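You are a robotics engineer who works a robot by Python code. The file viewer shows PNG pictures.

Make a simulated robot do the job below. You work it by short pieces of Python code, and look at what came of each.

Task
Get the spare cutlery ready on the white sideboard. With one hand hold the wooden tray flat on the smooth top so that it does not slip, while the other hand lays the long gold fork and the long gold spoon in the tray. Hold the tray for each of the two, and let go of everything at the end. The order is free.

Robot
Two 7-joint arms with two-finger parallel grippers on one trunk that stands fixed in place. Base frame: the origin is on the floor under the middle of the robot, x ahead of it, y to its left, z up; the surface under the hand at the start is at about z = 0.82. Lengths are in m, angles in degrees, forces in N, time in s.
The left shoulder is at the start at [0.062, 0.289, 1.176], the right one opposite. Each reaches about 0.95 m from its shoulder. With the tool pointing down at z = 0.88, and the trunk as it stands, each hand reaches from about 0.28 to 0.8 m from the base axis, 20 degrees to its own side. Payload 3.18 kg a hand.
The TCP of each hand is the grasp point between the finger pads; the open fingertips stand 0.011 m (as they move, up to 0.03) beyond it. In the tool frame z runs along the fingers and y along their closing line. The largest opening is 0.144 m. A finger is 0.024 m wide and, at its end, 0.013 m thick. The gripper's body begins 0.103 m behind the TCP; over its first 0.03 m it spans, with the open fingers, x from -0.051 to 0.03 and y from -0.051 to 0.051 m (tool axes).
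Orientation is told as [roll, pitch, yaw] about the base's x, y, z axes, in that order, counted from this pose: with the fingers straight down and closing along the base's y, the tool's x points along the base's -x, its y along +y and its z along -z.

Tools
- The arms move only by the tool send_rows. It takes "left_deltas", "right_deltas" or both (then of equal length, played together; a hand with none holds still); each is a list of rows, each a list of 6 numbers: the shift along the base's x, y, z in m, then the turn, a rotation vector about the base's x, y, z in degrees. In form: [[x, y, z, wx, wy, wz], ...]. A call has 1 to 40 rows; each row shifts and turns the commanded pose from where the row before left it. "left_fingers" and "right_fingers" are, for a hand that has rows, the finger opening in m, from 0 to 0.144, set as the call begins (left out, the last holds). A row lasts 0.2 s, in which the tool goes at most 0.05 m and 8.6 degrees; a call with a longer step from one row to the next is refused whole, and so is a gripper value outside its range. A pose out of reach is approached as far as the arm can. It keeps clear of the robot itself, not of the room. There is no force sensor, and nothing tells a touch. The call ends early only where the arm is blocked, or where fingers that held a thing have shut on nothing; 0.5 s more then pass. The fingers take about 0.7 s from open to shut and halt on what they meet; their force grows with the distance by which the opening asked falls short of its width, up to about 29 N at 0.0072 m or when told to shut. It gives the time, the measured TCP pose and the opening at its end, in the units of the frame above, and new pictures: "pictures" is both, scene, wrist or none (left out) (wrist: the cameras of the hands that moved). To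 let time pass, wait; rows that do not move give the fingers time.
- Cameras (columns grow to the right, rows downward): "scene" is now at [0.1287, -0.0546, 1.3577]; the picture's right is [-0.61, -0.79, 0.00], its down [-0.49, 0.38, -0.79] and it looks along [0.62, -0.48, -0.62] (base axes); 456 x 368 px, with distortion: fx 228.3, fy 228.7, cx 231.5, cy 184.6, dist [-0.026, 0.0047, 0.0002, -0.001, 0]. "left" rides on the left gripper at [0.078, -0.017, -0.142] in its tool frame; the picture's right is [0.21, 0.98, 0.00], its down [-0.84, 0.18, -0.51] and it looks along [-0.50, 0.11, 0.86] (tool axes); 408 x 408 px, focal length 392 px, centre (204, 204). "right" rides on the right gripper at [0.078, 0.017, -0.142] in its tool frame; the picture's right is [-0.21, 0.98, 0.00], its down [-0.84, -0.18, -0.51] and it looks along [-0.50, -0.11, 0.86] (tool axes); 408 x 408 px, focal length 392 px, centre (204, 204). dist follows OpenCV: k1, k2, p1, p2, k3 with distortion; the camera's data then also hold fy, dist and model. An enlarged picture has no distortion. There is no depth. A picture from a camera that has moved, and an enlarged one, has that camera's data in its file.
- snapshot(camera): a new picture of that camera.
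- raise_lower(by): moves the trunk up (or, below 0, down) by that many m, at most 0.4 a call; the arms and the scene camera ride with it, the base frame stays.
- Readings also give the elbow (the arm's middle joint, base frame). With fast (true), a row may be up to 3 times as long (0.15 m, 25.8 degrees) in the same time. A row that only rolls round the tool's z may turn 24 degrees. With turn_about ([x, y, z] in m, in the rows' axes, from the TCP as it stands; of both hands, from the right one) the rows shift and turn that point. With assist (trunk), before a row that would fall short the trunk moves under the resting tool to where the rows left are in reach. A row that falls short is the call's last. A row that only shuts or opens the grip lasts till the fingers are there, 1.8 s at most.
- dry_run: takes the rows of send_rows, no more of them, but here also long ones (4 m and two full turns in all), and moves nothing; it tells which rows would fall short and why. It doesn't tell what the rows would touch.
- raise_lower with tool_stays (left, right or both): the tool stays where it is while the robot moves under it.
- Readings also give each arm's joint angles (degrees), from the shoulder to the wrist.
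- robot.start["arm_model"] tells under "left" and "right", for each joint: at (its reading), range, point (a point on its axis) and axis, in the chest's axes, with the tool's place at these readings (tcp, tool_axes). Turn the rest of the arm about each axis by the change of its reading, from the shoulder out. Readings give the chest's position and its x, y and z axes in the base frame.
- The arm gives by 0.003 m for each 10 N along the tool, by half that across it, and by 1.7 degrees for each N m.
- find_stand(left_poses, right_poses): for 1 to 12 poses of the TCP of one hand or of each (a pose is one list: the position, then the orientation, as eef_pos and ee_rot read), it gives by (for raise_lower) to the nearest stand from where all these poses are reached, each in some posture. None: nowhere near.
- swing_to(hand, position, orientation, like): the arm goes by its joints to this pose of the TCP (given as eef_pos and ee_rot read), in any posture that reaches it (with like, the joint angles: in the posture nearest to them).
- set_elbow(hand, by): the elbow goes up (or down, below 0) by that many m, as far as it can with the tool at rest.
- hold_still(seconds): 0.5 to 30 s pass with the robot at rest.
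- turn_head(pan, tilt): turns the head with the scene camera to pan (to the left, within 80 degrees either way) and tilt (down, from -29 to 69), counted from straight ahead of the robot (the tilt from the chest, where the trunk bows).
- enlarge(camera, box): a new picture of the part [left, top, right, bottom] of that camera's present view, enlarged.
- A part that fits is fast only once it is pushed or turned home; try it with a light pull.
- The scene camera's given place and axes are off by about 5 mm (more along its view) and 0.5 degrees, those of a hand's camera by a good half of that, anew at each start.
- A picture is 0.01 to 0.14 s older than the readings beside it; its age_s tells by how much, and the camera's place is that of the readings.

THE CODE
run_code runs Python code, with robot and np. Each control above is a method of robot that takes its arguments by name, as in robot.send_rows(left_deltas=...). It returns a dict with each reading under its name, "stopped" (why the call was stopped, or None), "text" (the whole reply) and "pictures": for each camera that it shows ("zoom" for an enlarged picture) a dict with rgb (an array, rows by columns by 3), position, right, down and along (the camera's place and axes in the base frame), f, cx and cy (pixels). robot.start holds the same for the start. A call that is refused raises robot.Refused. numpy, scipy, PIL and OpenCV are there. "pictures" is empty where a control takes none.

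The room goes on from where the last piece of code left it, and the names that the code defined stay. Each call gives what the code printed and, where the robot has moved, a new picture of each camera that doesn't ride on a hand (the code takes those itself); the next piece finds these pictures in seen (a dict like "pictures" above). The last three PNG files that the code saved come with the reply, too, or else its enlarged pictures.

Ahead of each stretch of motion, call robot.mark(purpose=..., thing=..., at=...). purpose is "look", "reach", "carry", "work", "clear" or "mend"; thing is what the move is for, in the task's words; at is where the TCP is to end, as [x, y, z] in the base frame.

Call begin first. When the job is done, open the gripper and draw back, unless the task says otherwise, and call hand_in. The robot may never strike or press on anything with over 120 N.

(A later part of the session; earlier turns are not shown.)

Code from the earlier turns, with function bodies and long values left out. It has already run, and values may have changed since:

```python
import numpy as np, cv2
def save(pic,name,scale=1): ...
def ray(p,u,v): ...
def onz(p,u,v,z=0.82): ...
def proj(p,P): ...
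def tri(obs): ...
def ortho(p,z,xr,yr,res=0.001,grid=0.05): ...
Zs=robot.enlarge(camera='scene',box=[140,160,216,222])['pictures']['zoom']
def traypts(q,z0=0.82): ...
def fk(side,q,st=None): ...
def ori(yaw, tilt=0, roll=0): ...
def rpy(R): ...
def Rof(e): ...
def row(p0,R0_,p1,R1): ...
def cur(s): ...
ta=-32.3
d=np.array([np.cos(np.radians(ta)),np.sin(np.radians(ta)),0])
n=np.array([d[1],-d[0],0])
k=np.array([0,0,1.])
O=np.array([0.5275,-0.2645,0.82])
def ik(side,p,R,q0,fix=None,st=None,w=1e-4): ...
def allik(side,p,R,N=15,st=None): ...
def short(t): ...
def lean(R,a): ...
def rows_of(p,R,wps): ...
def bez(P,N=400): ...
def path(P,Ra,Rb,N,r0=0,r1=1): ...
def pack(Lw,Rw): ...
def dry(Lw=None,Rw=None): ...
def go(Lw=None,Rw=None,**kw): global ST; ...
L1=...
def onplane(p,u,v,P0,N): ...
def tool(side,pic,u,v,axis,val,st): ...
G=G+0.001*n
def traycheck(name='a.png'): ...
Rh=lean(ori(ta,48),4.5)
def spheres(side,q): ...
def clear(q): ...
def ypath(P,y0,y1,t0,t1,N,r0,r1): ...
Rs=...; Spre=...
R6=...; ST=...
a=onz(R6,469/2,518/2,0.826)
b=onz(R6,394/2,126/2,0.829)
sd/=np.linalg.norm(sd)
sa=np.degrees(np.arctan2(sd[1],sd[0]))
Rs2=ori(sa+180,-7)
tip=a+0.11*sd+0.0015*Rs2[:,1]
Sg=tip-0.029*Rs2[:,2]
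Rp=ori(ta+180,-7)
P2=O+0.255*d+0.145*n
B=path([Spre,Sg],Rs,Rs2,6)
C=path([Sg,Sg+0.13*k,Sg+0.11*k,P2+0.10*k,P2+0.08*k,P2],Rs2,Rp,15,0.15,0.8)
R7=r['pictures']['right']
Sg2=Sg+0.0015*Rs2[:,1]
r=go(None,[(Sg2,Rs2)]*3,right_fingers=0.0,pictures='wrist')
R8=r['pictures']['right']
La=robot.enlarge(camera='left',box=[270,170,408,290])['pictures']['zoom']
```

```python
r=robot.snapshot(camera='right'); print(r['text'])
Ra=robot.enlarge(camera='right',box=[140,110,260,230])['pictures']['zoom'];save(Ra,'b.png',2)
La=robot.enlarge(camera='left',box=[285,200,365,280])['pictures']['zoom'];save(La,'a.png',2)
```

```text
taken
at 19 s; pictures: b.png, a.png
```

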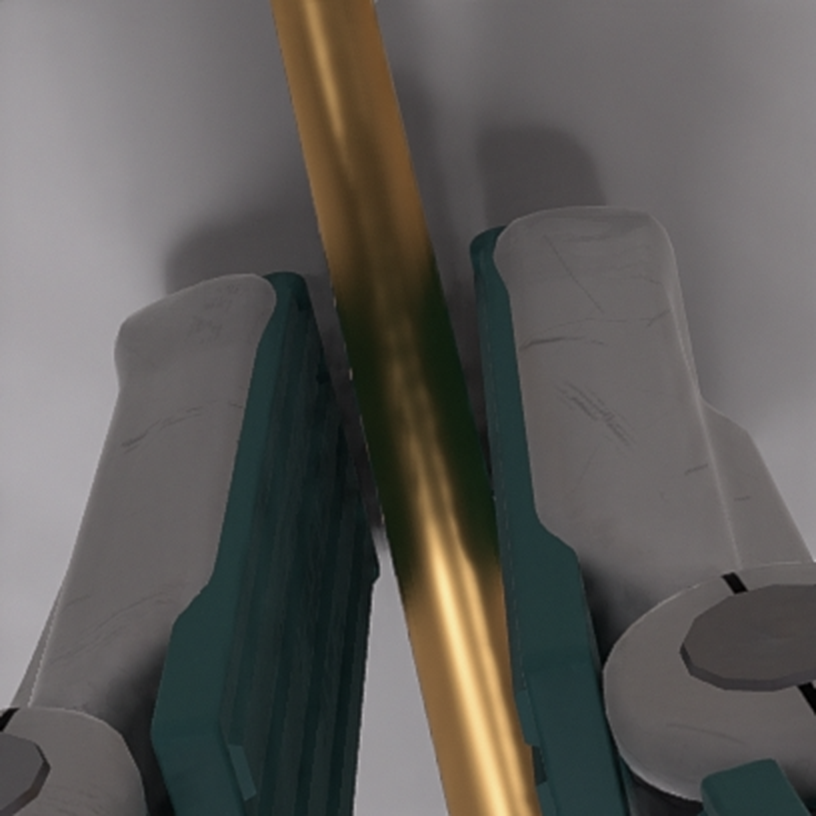

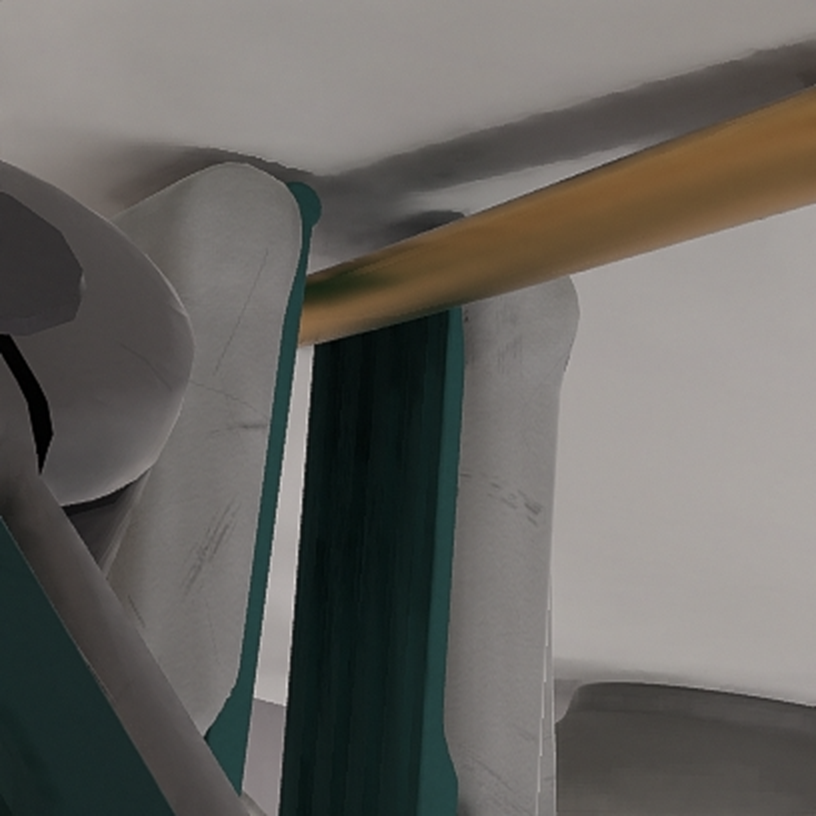

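```python
P2[2]=0.8606
C=path([Sg2,Sg2+0.13*k,Sg2+0.11*k,P2+0.10*k,P2+0.08*k,P2],Rs2,Rp,15,0.15,0.8)
C=C[:-1]+[(P2+0.003*k,Rp),(P2,Rp)]
t=dry(None,C);print(t)
if 'every row' in t:
    robot.mark(purpose='carry',thing='long gold spoon',at=[float(x) for x in P2])
    r=go(None,C,pictures='wrist')
    R9=r['pictures']['right'];save(R9,'b.png',2)
    La=robot.enlarge(camera='left',box=[0,130,150,260])['pictures']['zoom'];save(La,'a.png',2)
```

```text
every row is in reach
None
time_s: 22.2
left_eef_pos: [0.5591, -0.2922, 0.8635]
left_ee_rot: [-4.8, -48.1, -29.1]
left_grip_width: 0.0125
left_joint angles: [83.9, -18.7, -104.9, 72.3, -161.9, 66.3, -115.5]
left_elbow: [0.3906, 0.1435, 1.1111]
right_eef_pos: [0.6646, -0.5239, 0.8611]
right_ee_rot: [0.1, 7.1, 147.9]
right_grip_width: 0.0122
right_joint angles: [52.9, 26.5, -3.7, 65.9, 143.8, 141.5, -32.4]
right_elbow: [0.3336, -0.4485, 0.9846]
right joints allow a turn about the tool's z of: [220.0, -150.0]
trunk travel left (down, up): [-0.257, 0.113]
chest position: [0.0414, -0.0009, 1.1776]
chest axes: [[0.9985, 0.0, -0.0554], [0.0, 1.0, -0.0002], [0.0554, 0.0002, 0.9985]]
head pan, tilt: [-37.9, 38.1]
left cmd [ 0.5591 -0.2912  0.8615] [ -6.7082 -47.8042 -27.32  ] err mm [-0. -1.  2.]
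right cmd [ 0.6656 -0.5233  0.8606] [  0.    7.  147.7] err mm [-1.  -0.6  0.5]
at 22 s; pictures: scene, b.png, a.png
```

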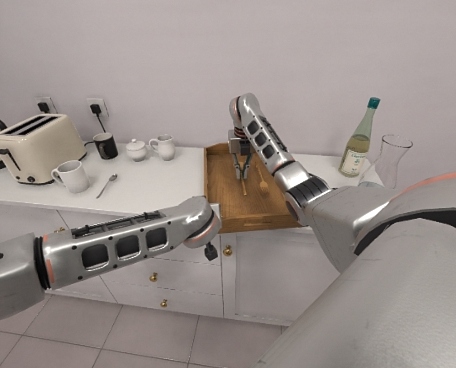

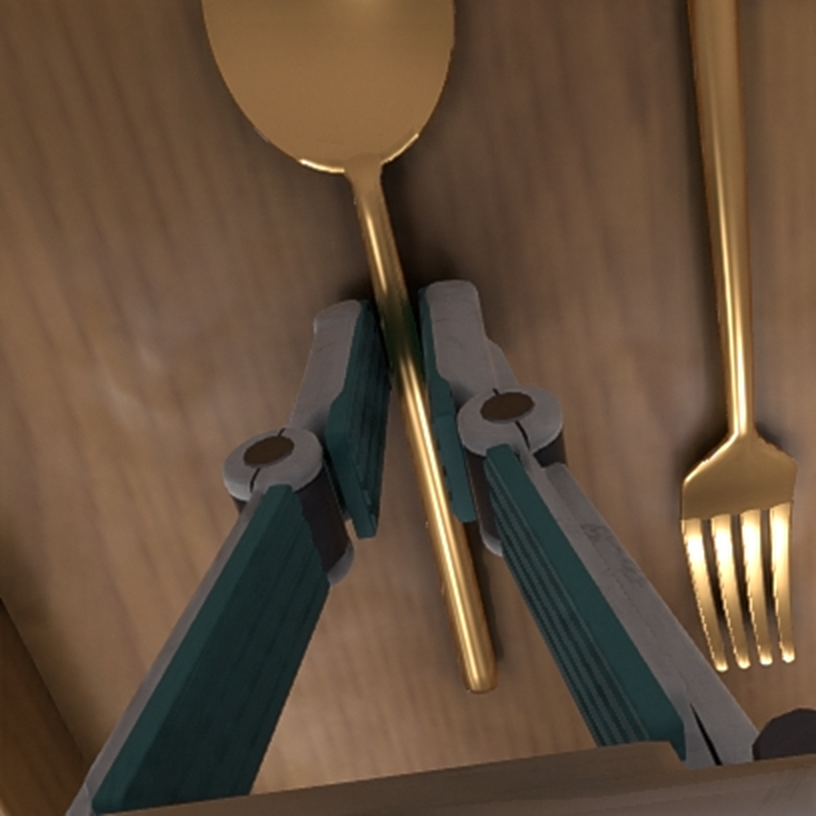

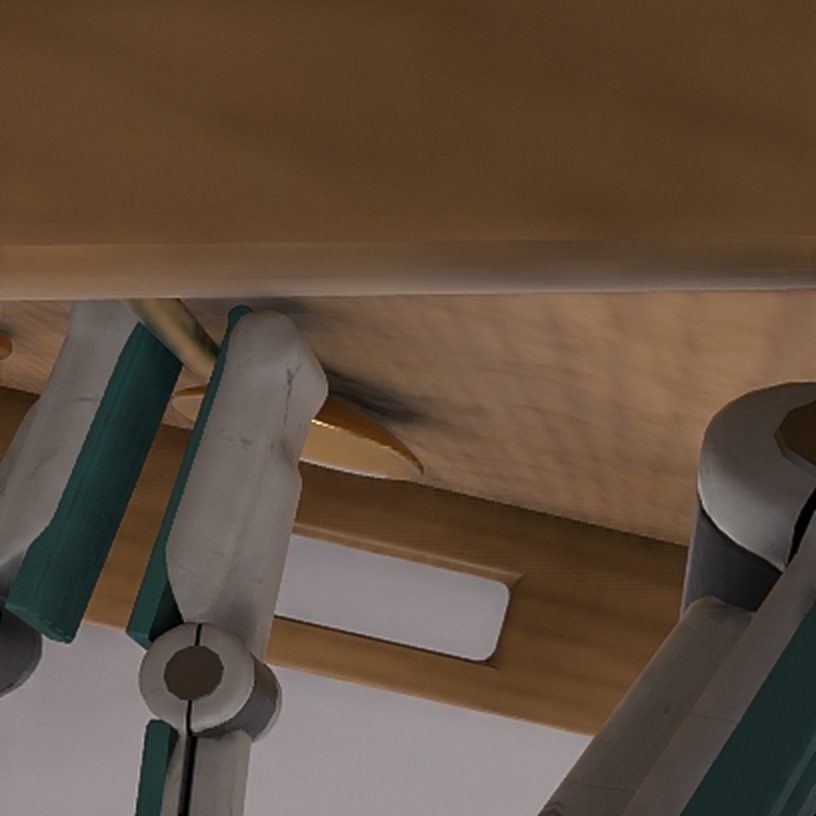

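```python
Pend=P2+0.16*k; Rend=ori(ta+180,-25)
U=path([P2,Pend],Rp,Rend,7,0.15,1)
t=dry(None,U);print(t)
q,e=ik('right',Pend,Rend,ST['right_joint angles'],st=ST);print(q,e,fk('right',q,ST)[2][3],clear(q))
if 'every row' in t:
    robot.mark(purpose='clear',thing='long gold spoon',at=[float(x) for x in Pend])
    r=robot.send_rows(right_deltas=[[0]*6],right_fingers=0.045); print(r['right_grip_width'],r['stopped'])
    if r['right_grip_width']>0.025:
        r=go(None,U,pictures='wrist')
        R10=r['pictures']['right'];save(R10,'b.png',2); traycheck()
```

```text
every row is in reach
[ 57.3744  34.9441 -11.0184  87.631  138.888  154.8533 -33.801 ] 1.8871322016258556e-06 [ 0.3242 -0.4931  1.0249] 0.18164835178267386
0.0454 None
None
time_s: 24.9
left_eef_pos: [0.5592, -0.2922, 0.8635]
left_ee_rot: [-4.8, -48.2, -29.3]
left_grip_width: 0.0125
left_joint angles: [83.8, -18.7, -105.0, 72.2, -161.9, 66.1, -115.5]
left_elbow: [0.3906, 0.1435, 1.1111]
right_eef_pos: [0.6656, -0.5222, 1.0218]
right_ee_rot: [0.3, 25.1, 147.9]
right_grip_width: 0.0454
right_joint angles: [57.6, 35.6, -12.0, 87.6, 140.3, 154.2, -32.7]
right_elbow: [0.3196, -0.497, 1.028]
right joints allow a turn about the tool's z of: [220.0, -160.0]
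trunk travel left (down, up): [-0.257, 0.113]
chest position: [0.0401, -0.0005, 1.1777]
chest axes: [[0.9985, 0.0, -0.0545], [0.0, 1.0, -0.0002], [0.0545, 0.0002, 0.9985]]
head pan, tilt: [-37.9, 38.1]
left cmd [ 0.5591 -0.2912  0.8615] [ -6.7082 -47.8042 -27.32  ] err mm [ 0.1 -1.   2. ]
right cmd [ 0.6656 -0.5233  1.0206] [  0.   25.  147.7] err mm [0.  1.1 1.2]
at 25 s; pictures: scene, b.png, a.png
```

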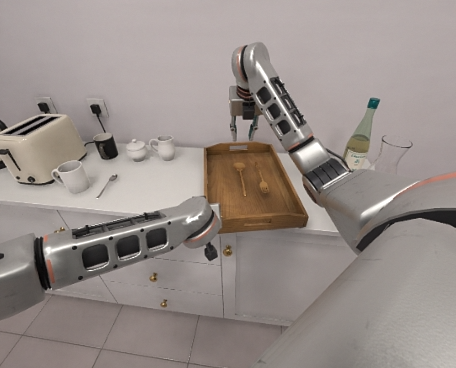

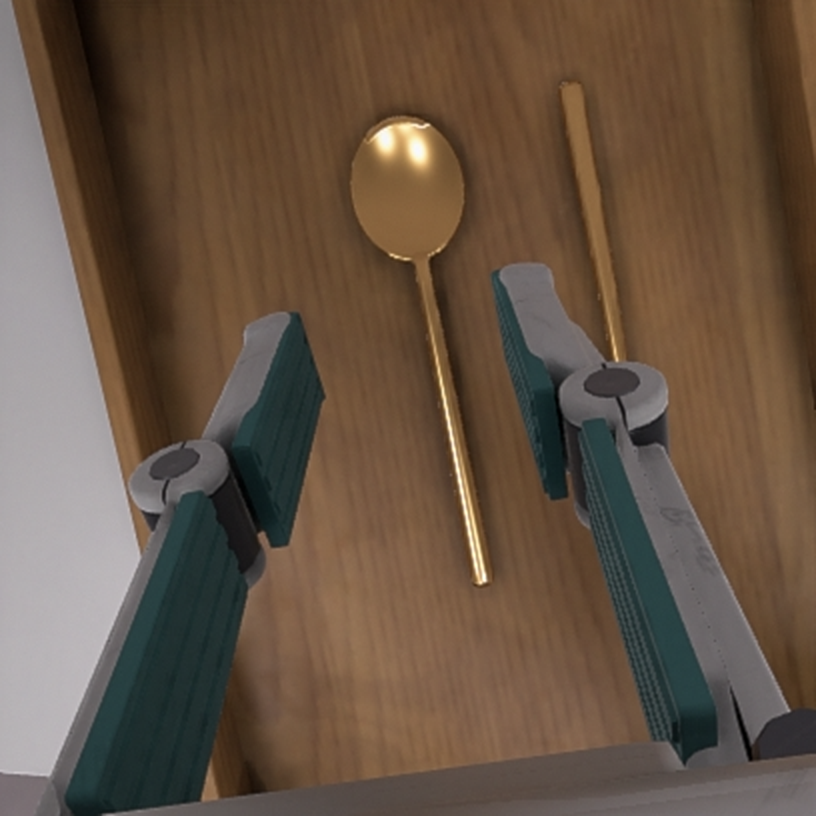

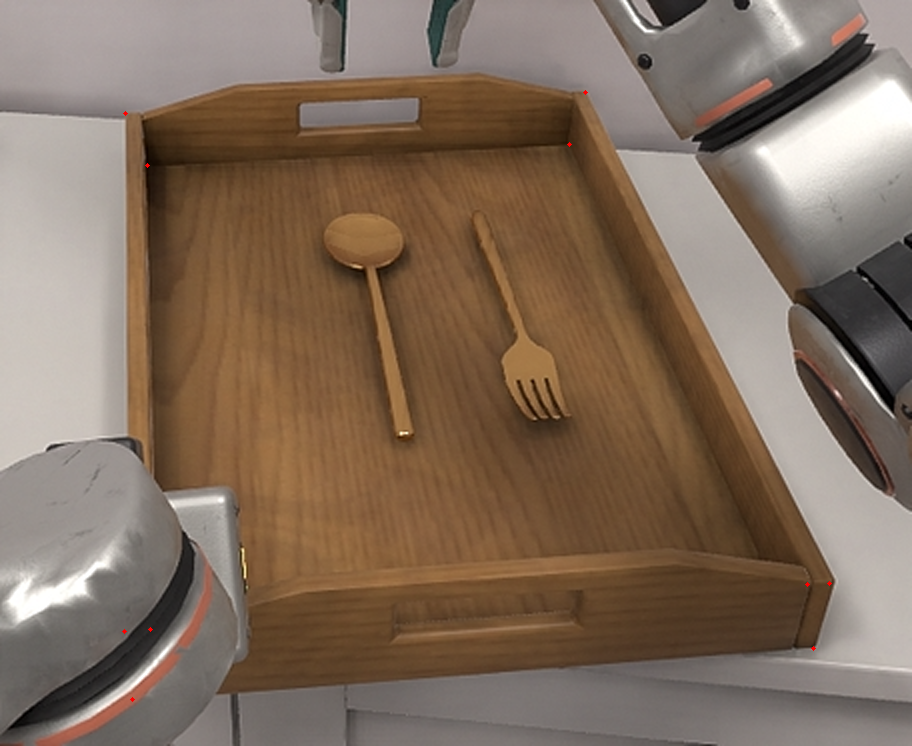

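```python
Lend=np.array([0.49,-0.17,1.0])
U=path([G,G+0.08*k-0.025*d,G+0.11*k-0.04*d,Lend],Rh,ori(-20,35),9,0.3,1)
t=dry([(G,Rh)]+U,None);print(t)
for p,R in U: print(p,round((p-O)@d,3),round((p-O)@n,3))
if 'every row' in t:
    robot.mark(purpose='clear',thing='wooden tray',at=[float(x) for x in Lend])
    r=robot.send_rows(left_deltas=[[0]*6],left_fingers=0.045); print(r['left_grip_width'],r['stopped'])
    if r['left_grip_width']>0.03:
        r=go(U,None)
        traycheck()
        Ze=robot.enlarge(camera='scene',box=[0,80,456,260])['pictures']['zoom'];save(Ze,'b.png',2.5)
```

```text
every row is in reach
[ 0.5562 -0.2894  0.8748] 0.038 0.006
[ 0.5508 -0.2858  0.8942] 0.031 0.006
[ 0.543  -0.2795  0.9193] 0.021 0.004
[ 0.5329 -0.2675  0.9459] 0.006 -0.0
[ 0.5211 -0.2472  0.9678] -0.015 -0.011
[ 0.5098 -0.2224  0.9823] -0.037 -0.026
[ 0.5005 -0.1988  0.9915] -0.058 -0.041
[ 0.4937 -0.1803  0.9972] -0.074 -0.053
[ 0.49 -0.17  1.  ] -0.082 -0.06
0.0443 None
None
time_s: 28.2
left_eef_pos: [0.4888, -0.1723, 1.0012]
left_ee_rot: [-0.3, -35.3, -20.0]
left_grip_width: 0.0443
left_joint angles: [106.5, -7.8, -95.8, 98.7, -142.4, 94.8, -117.2]
left_elbow: [0.4065, 0.208, 1.2563]
right_eef_pos: [0.6657, -0.5225, 1.0216]
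right_ee_rot: [0.4, 25.0, 147.9]
right_grip_width: 0.0454
right_joint angles: [57.9, 35.8, -12.1, 87.6, 140.4, 154.5, -32.8]
right_elbow: [0.3241, -0.4937, 1.0255]
left joints allow a turn about the tool's z of: [40.0, -300.0]
trunk travel left (down, up): [-0.257, 0.113]
chest position: [0.0422, 0.0003, 1.176]
chest axes: [[0.9984, 0.0, -0.0566], [0.0, 1.0, 0.0], [0.0566, 0.0, 0.9984]]
head pan, tilt: [-37.9, 38.1]
left cmd [ 0.49 -0.17  1.  ] [ -0. -35. -20.] err mm [-1.2 -2.3  1.2]
right cmd [ 0.6656 -0.5233  1.0206] [  0.   25.  147.7] err mm [0.1 0.8 1. ]
at 28 s; pictures: scene, a.png, b.png
```

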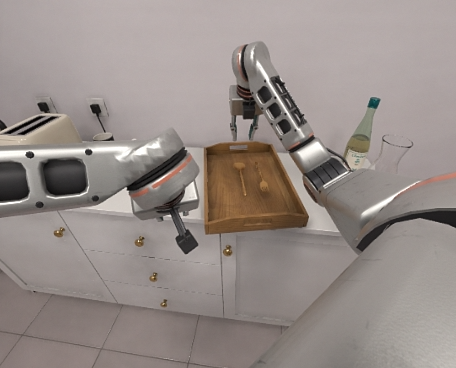

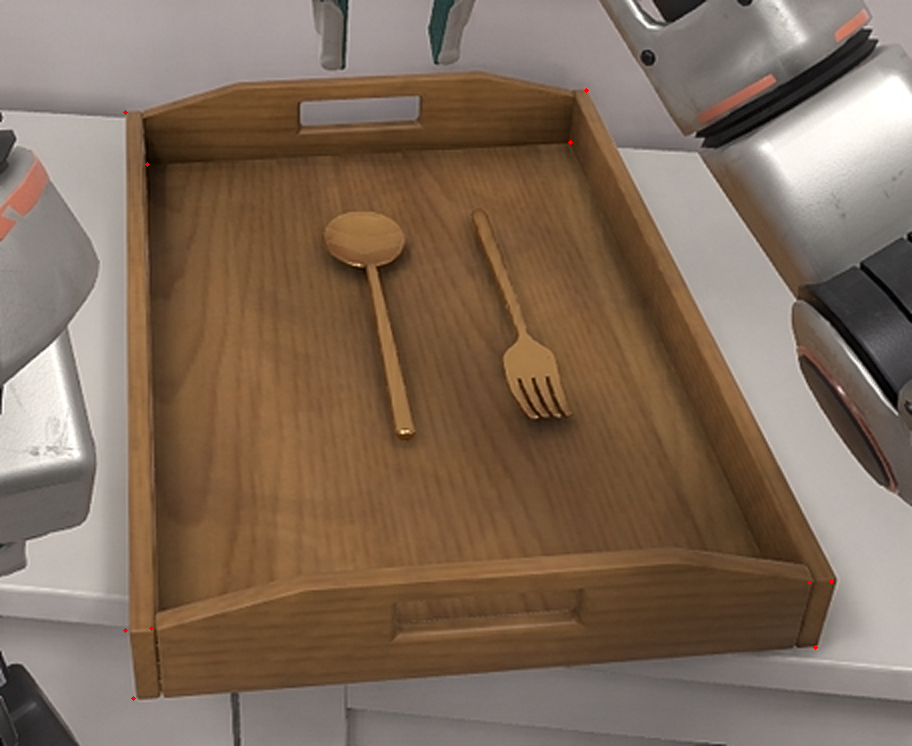

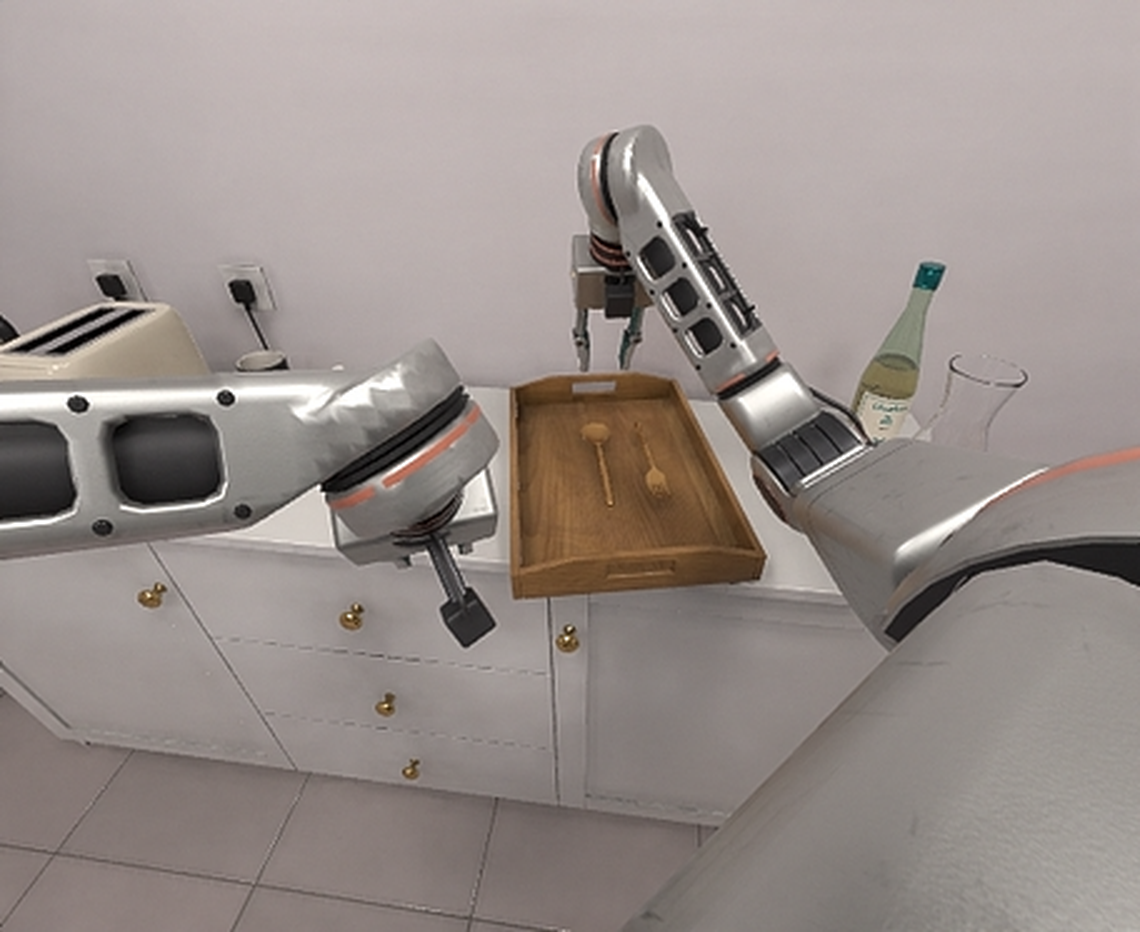

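Request:
hand_in()

```text
Handed in.
```

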